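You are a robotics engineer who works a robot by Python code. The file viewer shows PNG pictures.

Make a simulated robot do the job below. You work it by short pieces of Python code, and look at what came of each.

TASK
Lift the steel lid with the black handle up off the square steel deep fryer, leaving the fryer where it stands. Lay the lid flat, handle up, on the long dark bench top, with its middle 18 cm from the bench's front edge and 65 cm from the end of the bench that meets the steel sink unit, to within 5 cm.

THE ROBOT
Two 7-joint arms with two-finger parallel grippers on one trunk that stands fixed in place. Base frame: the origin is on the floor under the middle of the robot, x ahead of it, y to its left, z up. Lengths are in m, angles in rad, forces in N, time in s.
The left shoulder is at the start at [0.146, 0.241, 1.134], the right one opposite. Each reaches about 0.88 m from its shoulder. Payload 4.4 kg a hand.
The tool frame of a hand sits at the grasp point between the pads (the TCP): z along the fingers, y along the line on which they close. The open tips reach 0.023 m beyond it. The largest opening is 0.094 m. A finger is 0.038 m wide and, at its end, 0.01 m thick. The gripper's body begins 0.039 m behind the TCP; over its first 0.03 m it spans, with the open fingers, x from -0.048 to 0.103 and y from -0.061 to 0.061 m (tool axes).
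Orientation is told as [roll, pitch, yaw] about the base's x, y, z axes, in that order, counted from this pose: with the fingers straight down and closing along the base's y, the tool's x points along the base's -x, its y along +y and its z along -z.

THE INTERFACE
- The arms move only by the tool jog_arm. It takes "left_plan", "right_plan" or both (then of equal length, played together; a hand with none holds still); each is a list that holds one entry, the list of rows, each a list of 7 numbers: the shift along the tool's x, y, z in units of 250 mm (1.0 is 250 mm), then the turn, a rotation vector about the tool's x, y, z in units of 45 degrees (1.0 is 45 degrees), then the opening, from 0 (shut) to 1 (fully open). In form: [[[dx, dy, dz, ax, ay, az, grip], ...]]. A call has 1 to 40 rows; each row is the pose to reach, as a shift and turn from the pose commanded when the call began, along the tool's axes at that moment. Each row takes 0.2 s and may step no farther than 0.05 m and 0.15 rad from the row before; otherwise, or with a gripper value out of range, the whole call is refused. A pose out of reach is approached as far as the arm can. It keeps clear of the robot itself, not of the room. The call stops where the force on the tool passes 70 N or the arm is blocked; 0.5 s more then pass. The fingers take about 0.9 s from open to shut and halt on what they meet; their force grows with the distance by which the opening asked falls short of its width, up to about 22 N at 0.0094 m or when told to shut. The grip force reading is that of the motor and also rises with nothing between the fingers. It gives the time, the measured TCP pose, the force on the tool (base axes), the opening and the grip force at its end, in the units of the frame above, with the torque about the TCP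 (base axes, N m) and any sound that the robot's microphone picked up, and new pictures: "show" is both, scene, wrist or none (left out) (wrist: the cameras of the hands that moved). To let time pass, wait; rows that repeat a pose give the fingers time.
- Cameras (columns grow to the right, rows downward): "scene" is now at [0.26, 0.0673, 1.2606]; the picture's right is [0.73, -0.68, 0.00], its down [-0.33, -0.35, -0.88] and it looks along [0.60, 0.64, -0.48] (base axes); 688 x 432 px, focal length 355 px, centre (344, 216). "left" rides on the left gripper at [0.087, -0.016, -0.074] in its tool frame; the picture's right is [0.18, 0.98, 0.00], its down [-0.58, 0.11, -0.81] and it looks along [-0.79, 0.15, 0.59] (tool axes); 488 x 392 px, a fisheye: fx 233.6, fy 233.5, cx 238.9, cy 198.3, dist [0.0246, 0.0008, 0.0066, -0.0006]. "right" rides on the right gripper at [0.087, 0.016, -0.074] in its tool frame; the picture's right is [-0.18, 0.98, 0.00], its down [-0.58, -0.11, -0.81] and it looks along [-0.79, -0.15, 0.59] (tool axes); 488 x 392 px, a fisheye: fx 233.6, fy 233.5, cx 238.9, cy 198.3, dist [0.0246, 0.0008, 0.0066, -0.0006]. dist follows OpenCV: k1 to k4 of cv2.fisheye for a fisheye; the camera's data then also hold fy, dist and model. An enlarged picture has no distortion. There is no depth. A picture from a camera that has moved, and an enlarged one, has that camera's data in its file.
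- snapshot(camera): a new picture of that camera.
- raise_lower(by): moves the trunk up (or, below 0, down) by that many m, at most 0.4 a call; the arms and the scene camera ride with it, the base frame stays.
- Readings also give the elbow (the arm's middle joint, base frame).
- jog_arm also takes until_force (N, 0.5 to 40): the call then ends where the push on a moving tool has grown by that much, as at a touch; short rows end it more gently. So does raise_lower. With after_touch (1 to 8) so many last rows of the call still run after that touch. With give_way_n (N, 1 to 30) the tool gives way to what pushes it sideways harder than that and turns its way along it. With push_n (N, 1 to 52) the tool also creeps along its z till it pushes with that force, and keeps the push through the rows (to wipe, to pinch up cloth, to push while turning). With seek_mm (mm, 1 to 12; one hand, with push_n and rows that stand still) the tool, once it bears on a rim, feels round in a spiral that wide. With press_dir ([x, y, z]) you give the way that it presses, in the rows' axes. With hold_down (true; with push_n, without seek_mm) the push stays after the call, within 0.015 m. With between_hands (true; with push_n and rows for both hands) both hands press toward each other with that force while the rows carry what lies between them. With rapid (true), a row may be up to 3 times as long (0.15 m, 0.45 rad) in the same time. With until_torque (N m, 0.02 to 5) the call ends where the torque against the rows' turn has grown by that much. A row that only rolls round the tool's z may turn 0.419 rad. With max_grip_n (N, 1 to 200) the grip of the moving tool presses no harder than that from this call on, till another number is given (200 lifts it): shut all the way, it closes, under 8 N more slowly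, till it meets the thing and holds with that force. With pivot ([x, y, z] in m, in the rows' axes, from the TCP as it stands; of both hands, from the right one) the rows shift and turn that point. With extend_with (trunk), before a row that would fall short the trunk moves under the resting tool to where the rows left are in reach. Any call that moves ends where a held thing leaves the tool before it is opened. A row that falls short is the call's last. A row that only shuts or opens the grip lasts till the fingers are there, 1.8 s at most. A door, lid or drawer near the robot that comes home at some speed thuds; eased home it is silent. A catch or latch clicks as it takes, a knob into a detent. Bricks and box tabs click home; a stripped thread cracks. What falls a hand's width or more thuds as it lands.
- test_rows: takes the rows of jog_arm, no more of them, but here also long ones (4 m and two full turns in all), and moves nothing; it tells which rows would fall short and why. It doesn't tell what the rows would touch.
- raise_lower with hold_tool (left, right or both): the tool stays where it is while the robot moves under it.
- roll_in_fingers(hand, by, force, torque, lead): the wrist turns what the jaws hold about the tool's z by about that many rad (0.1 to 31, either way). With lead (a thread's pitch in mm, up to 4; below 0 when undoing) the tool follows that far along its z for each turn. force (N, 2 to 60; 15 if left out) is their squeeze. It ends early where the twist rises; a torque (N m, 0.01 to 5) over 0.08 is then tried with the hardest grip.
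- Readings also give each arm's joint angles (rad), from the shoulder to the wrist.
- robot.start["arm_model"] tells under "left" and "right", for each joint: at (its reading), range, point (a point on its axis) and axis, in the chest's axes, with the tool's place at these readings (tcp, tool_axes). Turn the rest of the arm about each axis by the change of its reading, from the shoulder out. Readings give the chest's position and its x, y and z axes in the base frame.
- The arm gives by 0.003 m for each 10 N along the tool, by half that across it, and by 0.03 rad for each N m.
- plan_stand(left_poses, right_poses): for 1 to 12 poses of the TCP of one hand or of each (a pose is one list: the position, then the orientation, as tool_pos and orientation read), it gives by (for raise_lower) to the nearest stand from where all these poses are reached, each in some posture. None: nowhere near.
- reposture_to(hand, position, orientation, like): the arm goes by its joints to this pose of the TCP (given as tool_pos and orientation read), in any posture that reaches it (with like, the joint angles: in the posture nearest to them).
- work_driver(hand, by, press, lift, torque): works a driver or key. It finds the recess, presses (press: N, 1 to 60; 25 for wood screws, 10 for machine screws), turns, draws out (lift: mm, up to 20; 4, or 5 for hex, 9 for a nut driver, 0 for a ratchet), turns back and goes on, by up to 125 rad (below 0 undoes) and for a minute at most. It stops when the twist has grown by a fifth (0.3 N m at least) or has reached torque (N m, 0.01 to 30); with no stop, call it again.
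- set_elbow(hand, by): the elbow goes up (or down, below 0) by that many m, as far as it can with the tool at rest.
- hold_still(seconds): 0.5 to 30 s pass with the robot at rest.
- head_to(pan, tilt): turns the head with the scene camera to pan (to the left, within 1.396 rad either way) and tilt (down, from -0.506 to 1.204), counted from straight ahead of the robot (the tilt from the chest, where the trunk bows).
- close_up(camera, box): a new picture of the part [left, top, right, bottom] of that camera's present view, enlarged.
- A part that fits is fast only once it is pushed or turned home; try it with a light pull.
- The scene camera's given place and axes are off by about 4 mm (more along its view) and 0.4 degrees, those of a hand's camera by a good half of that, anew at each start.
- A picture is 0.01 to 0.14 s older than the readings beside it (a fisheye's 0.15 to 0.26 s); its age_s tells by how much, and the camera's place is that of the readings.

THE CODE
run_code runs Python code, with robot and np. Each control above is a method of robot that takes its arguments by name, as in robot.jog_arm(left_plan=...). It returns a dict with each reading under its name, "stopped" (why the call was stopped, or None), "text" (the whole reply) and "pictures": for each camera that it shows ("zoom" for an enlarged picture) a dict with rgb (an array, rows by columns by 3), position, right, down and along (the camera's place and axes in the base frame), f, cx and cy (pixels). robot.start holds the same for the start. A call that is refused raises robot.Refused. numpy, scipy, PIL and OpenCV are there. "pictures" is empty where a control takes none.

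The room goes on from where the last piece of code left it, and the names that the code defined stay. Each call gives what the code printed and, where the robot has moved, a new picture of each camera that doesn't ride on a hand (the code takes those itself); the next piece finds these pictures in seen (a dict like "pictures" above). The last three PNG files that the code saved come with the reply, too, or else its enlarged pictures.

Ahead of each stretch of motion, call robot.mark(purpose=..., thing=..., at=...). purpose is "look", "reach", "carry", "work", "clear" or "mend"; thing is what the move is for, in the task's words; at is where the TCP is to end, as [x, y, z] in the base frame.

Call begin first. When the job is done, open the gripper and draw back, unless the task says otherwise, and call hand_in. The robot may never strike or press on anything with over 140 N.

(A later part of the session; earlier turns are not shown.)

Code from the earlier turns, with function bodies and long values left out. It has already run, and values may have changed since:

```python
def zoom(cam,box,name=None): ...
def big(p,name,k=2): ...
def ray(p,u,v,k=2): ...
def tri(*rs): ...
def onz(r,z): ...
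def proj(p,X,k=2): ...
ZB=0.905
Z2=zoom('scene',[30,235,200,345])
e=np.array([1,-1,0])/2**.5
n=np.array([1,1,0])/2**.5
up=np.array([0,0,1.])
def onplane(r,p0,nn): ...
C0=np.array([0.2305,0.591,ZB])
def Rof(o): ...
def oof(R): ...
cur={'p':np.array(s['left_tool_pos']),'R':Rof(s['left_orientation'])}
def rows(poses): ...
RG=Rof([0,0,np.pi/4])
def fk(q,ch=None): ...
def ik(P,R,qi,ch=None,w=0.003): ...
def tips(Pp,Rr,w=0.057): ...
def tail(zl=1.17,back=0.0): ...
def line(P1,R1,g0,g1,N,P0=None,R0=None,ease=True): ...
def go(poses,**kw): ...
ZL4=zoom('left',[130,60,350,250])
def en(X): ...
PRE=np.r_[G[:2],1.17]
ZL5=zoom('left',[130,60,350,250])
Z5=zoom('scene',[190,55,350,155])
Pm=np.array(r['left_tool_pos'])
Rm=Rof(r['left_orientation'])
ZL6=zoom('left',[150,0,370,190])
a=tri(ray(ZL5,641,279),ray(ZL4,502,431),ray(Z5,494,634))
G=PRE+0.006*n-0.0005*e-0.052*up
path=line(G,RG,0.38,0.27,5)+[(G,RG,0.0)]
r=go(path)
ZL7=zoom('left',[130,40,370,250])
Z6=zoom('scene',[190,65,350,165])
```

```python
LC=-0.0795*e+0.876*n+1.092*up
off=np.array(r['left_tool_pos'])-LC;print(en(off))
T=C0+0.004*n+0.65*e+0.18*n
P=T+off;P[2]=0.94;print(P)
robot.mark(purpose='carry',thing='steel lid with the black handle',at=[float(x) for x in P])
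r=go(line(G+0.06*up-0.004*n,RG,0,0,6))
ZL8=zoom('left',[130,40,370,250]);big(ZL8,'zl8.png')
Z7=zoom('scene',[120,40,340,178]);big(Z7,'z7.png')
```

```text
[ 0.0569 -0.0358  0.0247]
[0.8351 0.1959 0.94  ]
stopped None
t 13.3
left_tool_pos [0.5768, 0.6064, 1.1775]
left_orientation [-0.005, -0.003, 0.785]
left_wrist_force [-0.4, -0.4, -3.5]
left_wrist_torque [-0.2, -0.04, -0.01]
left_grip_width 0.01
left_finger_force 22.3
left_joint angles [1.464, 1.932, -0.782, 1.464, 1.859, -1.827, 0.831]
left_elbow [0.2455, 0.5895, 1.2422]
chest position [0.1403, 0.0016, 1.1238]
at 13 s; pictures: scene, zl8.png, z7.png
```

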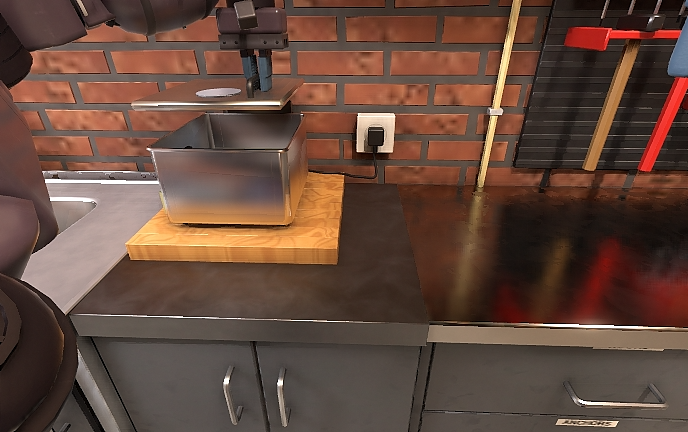

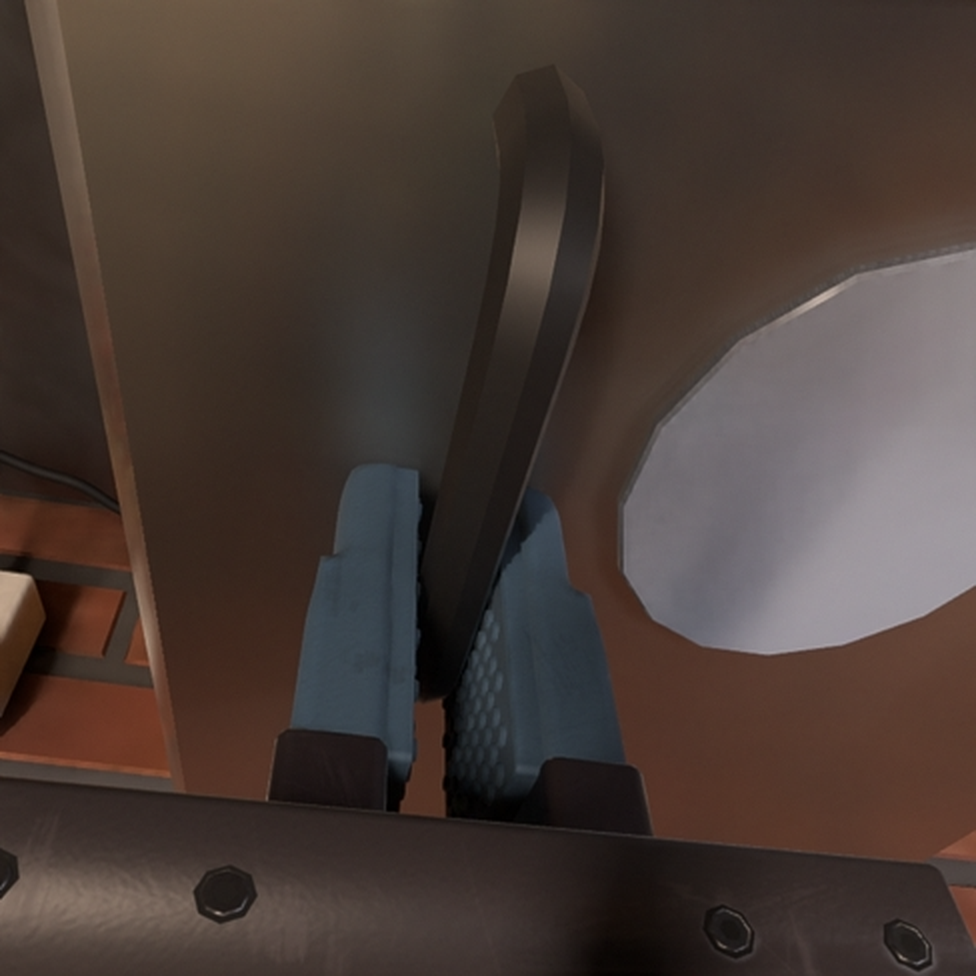

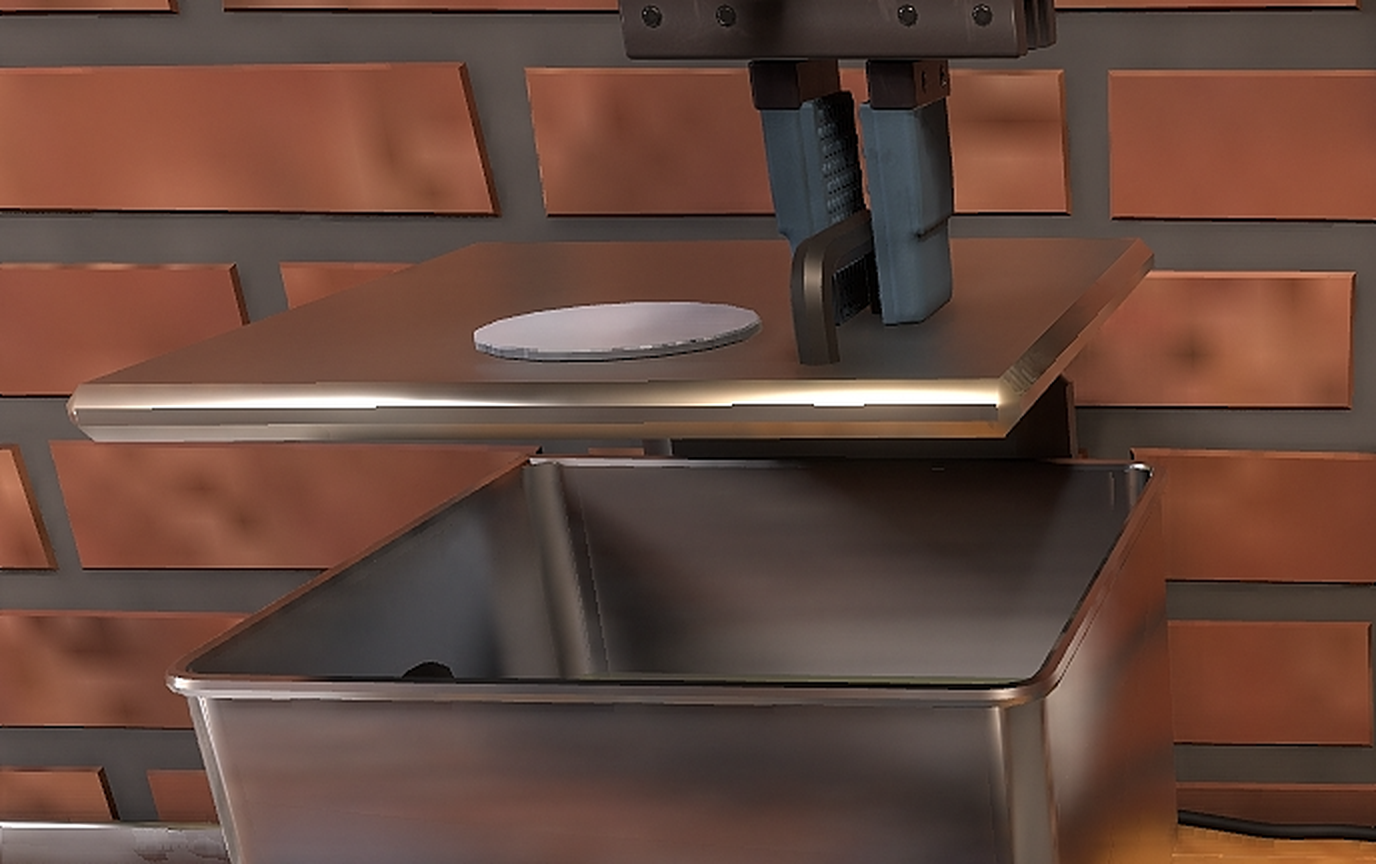

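```python
A=cur['p'].copy();D=np.r_[P[:2],0.968]
B=A+0.30*e-0.075*n; Cc=np.r_[P[:2],1.185]
ts=np.linspace(0,1,400)[:,None]
cv=(1-ts)**3*A+3*(1-ts)**2*ts*B+3*(1-ts)*ts**2*Cc+ts**3*D
sl=np.r_[0,np.cumsum(np.linalg.norm(np.diff(cv,axis=0),axis=1))]
N=20
aa=np.arange(1,N+1)/N; aa=0.2*aa+0.8*(3*aa**2-2*aa**3)
pts=np.array([np.interp(aa*sl[-1],sl,cv[:,i]) for i in range(3)]).T
print(np.array([en(x) for x in pts]),np.linalg.norm(np.diff(pts,axis=0),axis=1).max())
path=[(x,RG,0.0) for x in pts]
t=robot.test_rows(left_plan=rows(path+[(np.r_[P[:2],0.925],RG,0)]))['text'];print(t)
if t.startswith('every'):
    r=go(path)
    L2=robot.snapshot(camera='left')['pictures']['left'];big(L2,'l2.png')
    Z8=zoom('scene',[390,150,688,340]);big(Z8,'z8.png')
```

```text
[[-0.0112  0.8337  1.178 ]
 [ 0.0044  0.8298  1.178 ]
 [ 0.0257  0.8245  1.178 ]
 [ 0.0519  0.8181  1.178 ]
 [ 0.0824  0.8107  1.1779]
 [ 0.1164  0.8026  1.1775]
 [ 0.1533  0.7939  1.1767]
 [ 0.1923  0.7848  1.1751]
 [ 0.2327  0.7755  1.172 ]
 [ 0.2736  0.7664  1.1669]
 [ 0.314   0.7575  1.1585]
 [ 0.3525  0.7492  1.1454]
 [ 0.3869  0.742   1.1262]
 [ 0.4141  0.7365  1.1006]
 [ 0.4326  0.7328  1.0712]
 [ 0.4433  0.7307  1.0418]
 [ 0.4487  0.7297  1.0154]
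 [ 0.4511  0.7292  0.9936]
 [ 0.4518  0.7291  0.9776]
 [ 0.452   0.7291  0.968 ]] 0.04225146167111845
every row is in reach
stopped None
t 17.8
left_tool_pos [0.8371, 0.1974, 0.9674]
left_orientation [-0.003, -0.001, 0.785]
left_wrist_force [-0.1, -0.2, -3.1]
left_wrist_torque [-0.17, -0.09, 0.01]
left_grip_width 0.01
left_finger_force 22.2
left_joint angles [1.834, 0.862, -1.215, 1.087, 1.548, -1.583, 1.412]
left_elbow [0.5369, 0.3761, 1.1254]
chest position [0.1401, 0.0014, 1.1239]
at 18 s; pictures: scene, l2.png, z8.png
```

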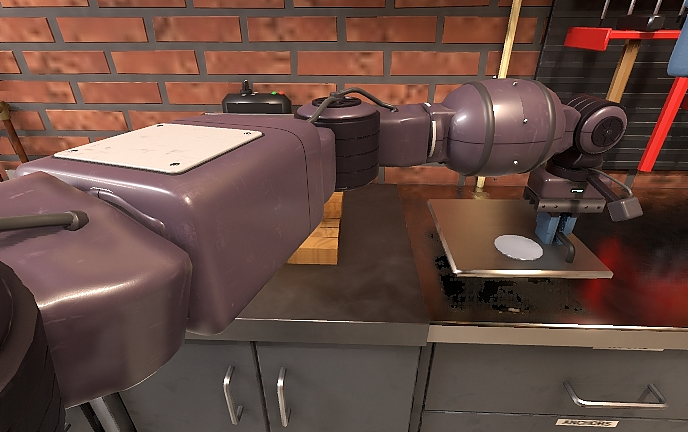

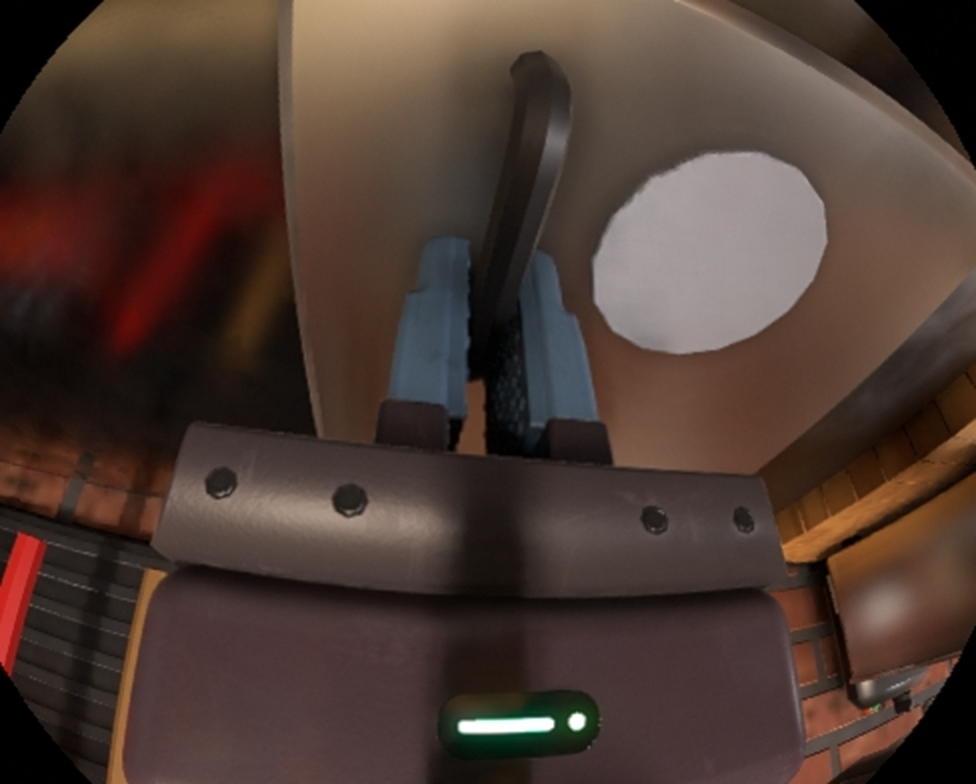

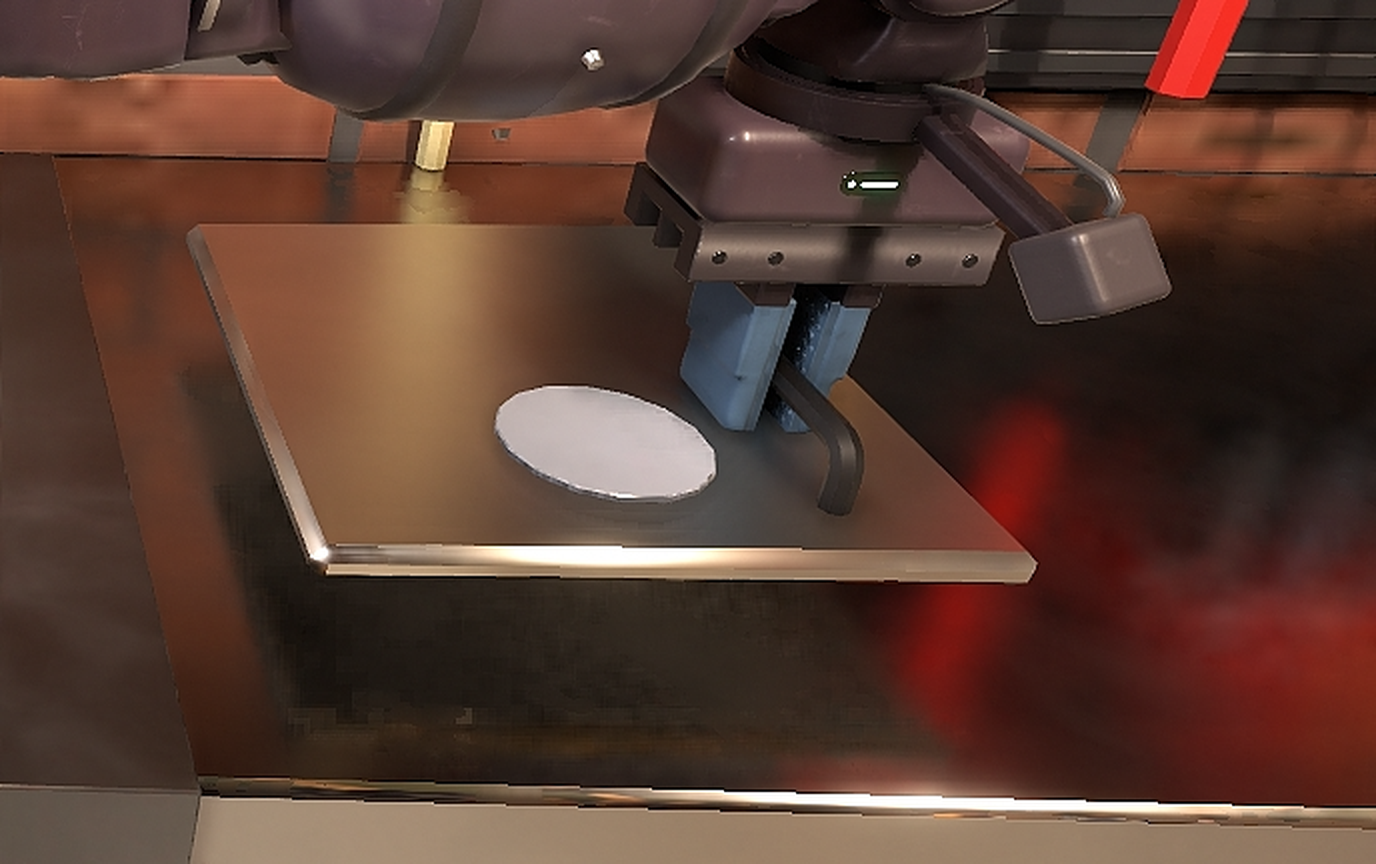

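```python
for uv in [(330,544),(1022,552),(200,225)]: print(en(onz(ray(Z8,*uv),0.9674-0.0247+0.005)-C0))
r=go(line(np.r_[P[:2],0.926],RG,0,0,9,ease=False),until_force=4.0)
Z9=zoom('scene',[390,150,688,340]);big(Z9,'z9.png')
```

```text
[0.5401 0.0645 0.0427]
[0.7555 0.0679 0.0427]
[0.539  0.2921 0.0427]
stopped stopped in row 9 (left hand): the force on the tool changed by as much as was asked; the commanded pose now lies on the row's line, as far along as the tool got
t 20.0
left_tool_pos [0.8346, 0.1967, 0.9375]
left_orientation [0.004, -0.007, 0.785]
left_wrist_force [1.0, -0.5, -2.3]
left_wrist_torque [0.03, -0.03, 0.01]
left_grip_width 0.01
left_finger_force 22.0
left_joint angles [1.792, 0.845, -1.216, 1.089, 1.518, -1.548, 1.419]
left_elbow [0.5396, 0.3754, 1.1095]
chest position [0.1403, 0.0014, 1.1236]
at 20 s; pictures: scene, z9.png
```

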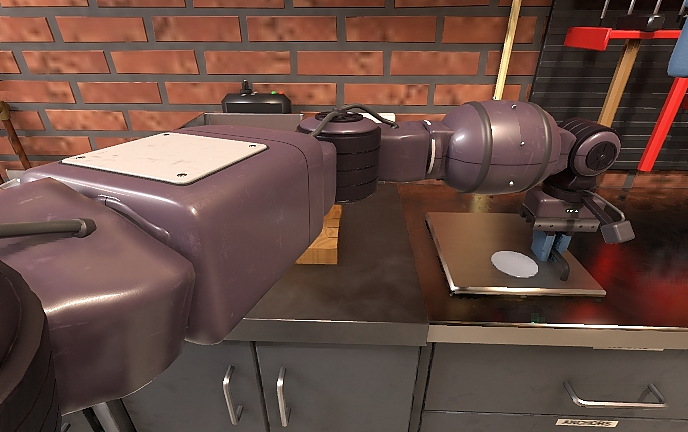

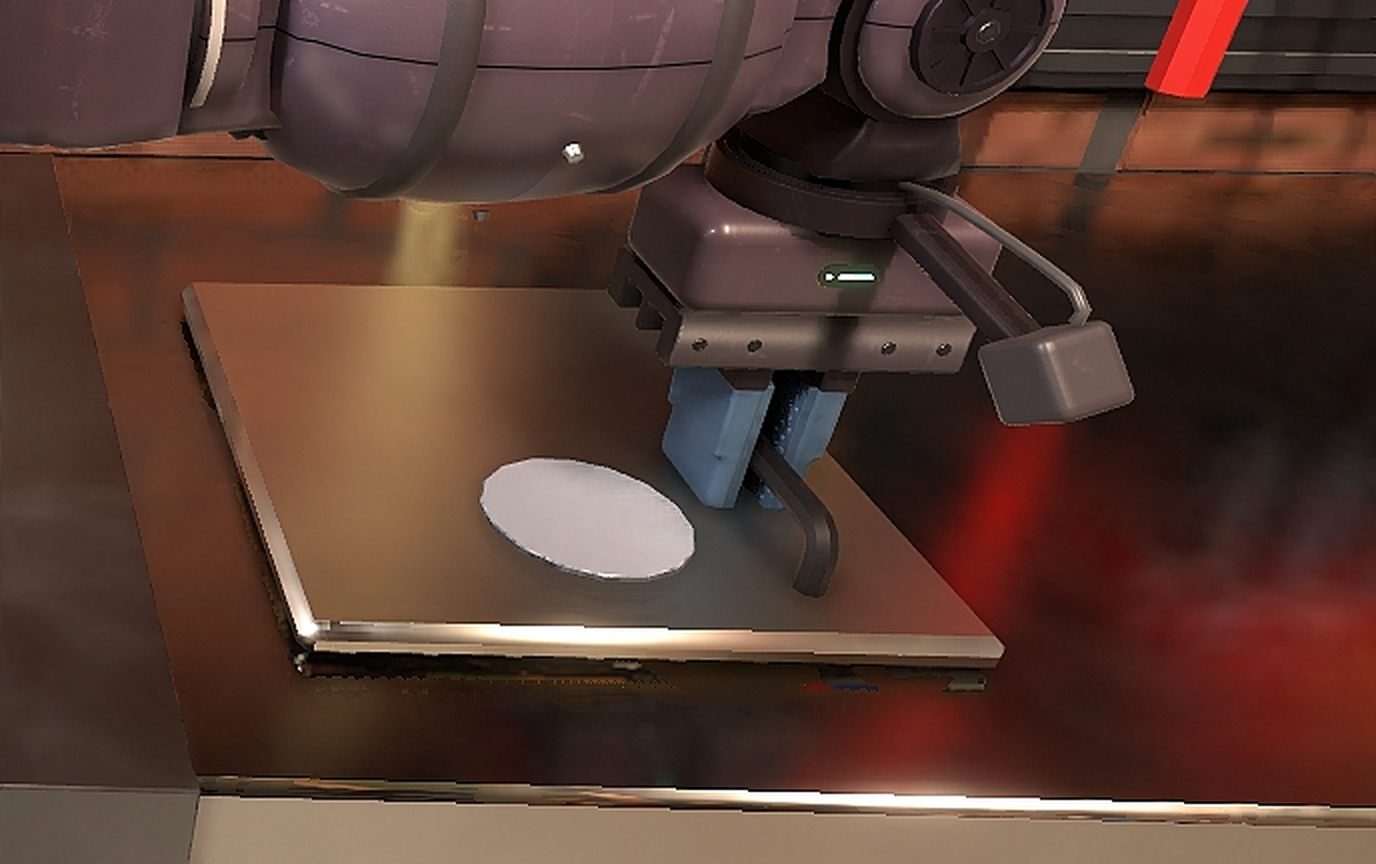

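```python
A=cur['p']-0.0007*up
E=A+0.15*up-0.07*n
robot.mark(purpose='clear',thing='steel lid with the black handle',at=[float(x) for x in E])
path=[(A,cur['R'],0.0),(A,cur['R'],0.28)]
N=8
for i in range(1,N+1):
    a=i/N;a=0.3*a+0.7*(3*a*a-2*a**3)
    X=(1-a)**2*A+2*a*(1-a)*(A+0.10*up)+a*a*E
    path.append((X,RG,0.28+0.72*max(0,(i-1)/(N-1))))
t=robot.test_rows(left_plan=rows(path))['text'];print(t)
if t.startswith('every'):
    r=go(path);print(r['text'][-300:])
    L3=robot.snapshot(camera='left')['pictures']['left'];big(L3,'l3.png')
    Z10=zoom('scene',[390,150,688,340]);big(Z10,'z10.png')
    ZR4=zoom('right',[400,40,488,200]); big(ZR4,'zr4.png')
```

```text
every row is in reach
stopped None
t 22.8
left_tool_pos [0.7867, 0.1484, 1.0863]
left_orientation [-0.001, 0.005, 0.786]
left_wrist_force [-0.1, -0.5, -0.2]
left_wrist_torque [0.03, -0.04, 0.02]
left_grip_width 0.0938
left_finger_force 0.1
left_joint angles [1.967, 0.906, -1.134, 1.283, 1.627, -1.77, 1.614]
left_elbow [0.5351, 0.3738, 1.1793]
chest position [0.1402, 0.0014, 1.1238]
04]
right_elbow: [0.5432, -0.2635, 1.2612]
left joints allow a turn about the tool's z of: [4.538, -1.396]
trunk travel left (down, up): [-0.131, 0.257]
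chest position: [0.1402, 0.0014, 1.1238]
chest axes: [[0.9055, 0.0, -0.4244], [0.0, 1.0, 0.0], [0.4244, 0.0, 0.9055]]
head pan, tilt: [0.82, 0.504]
at 23 s; pictures: scene, l3.png, z10.png, zr4.png
```

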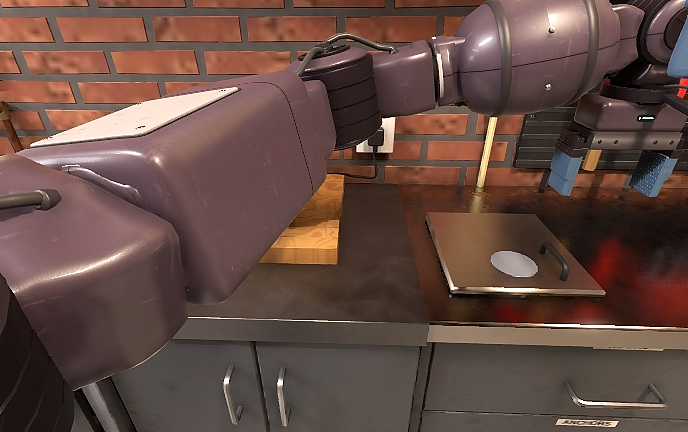

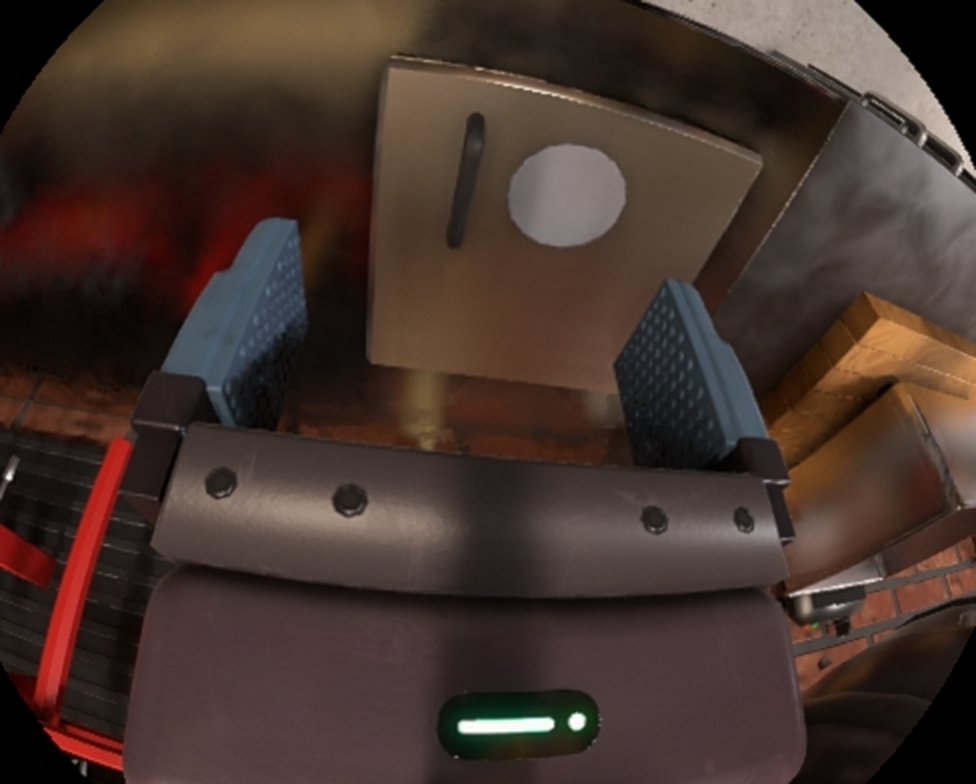

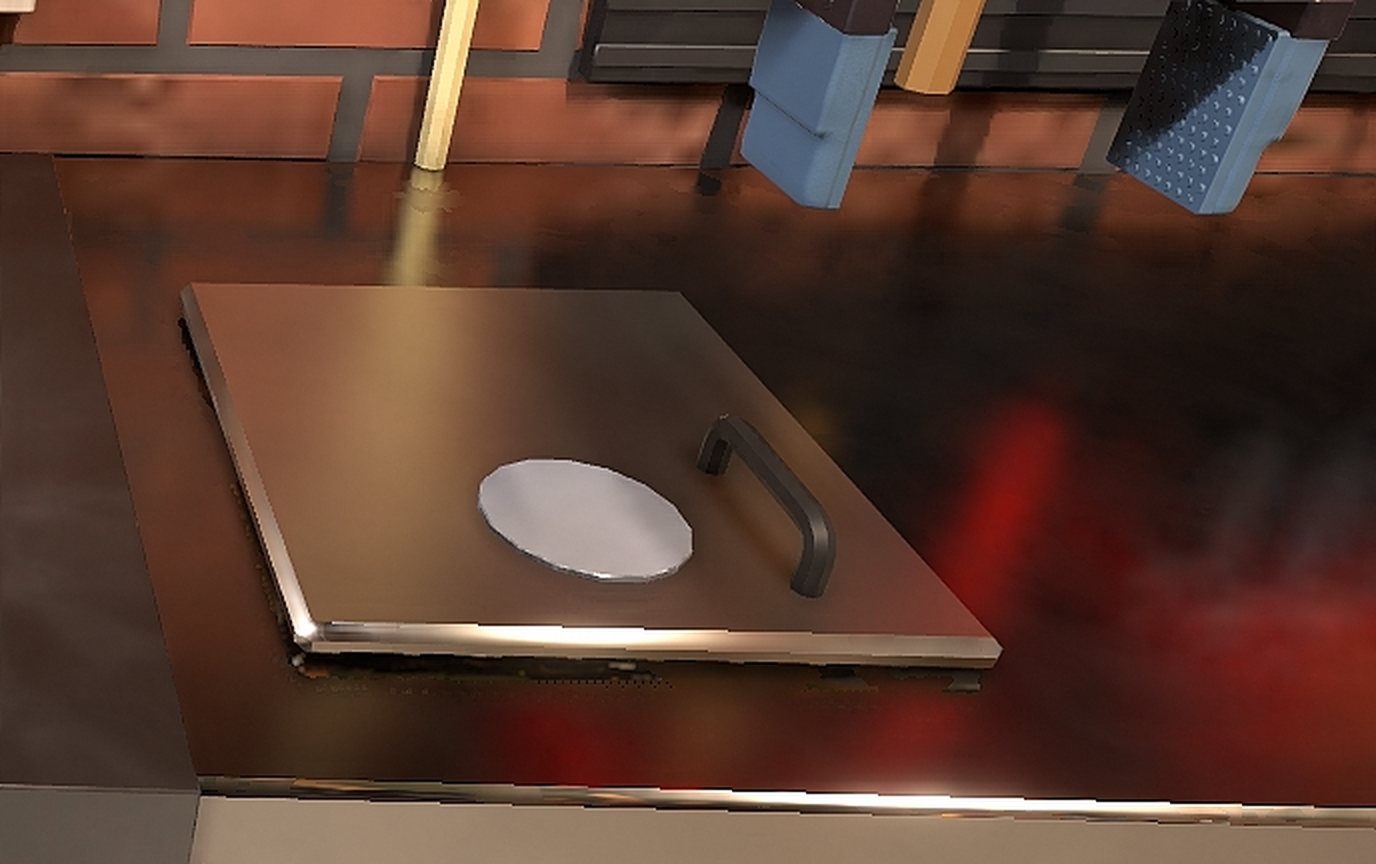

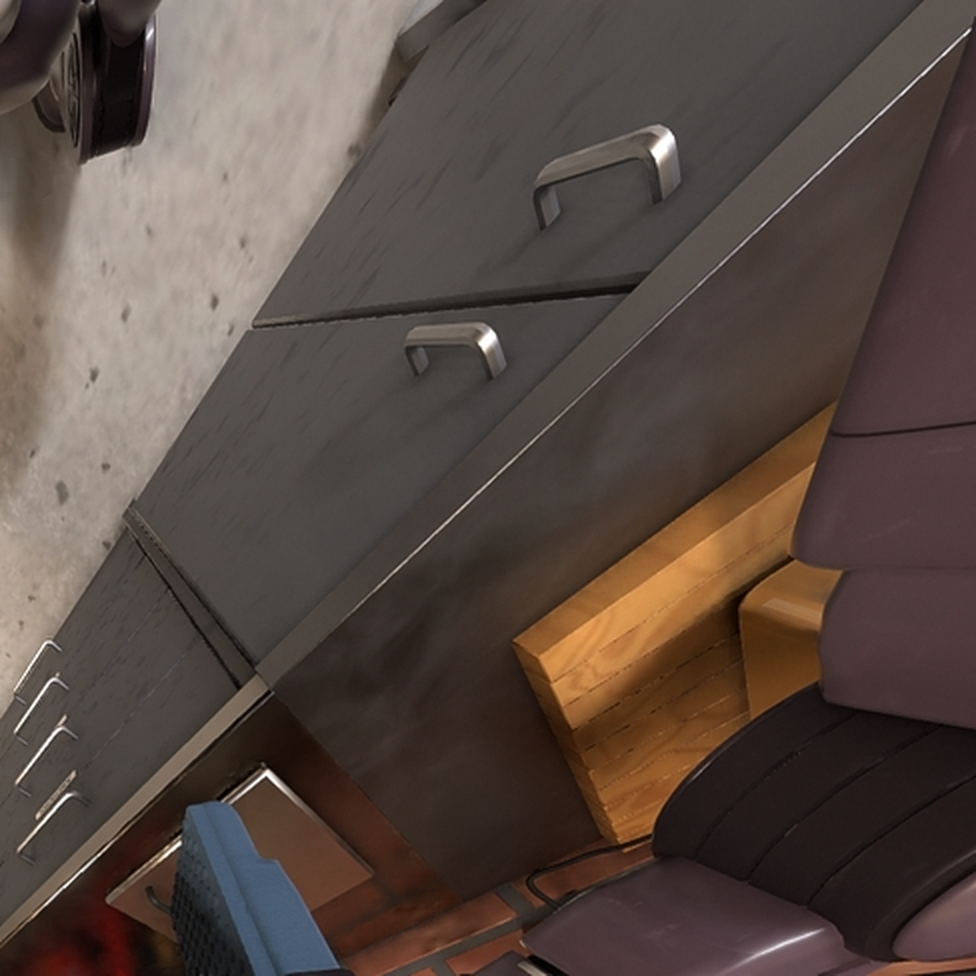

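```python
cs=np.array([onz(ray(Z10,*uv),ZB+0.014) for uv in [(315,621),(990,636),(680,292),(191,283)]])
Cs=onz(ray(Z2,329,620),ZB)
print(np.array([en(c-Cs) for c in cs]),'middle',en(cs.mean(0)-Cs),'front edge',en(onz(ray(Z10,700,803),ZB)-Cs))
```

```text
[[0.5404 0.0598 0.014 ]
 [0.7532 0.0599 0.014 ]
 [0.7543 0.2888 0.014 ]
 [0.5397 0.2898 0.014 ]] middle [0.6469 0.1746 0.014 ] front edge [ 0.6393 -0.001   0.    ]
at 23 s; pictures: none, as the robot has not moved
```

Request:
hand_in()

```text
Handed in.
```

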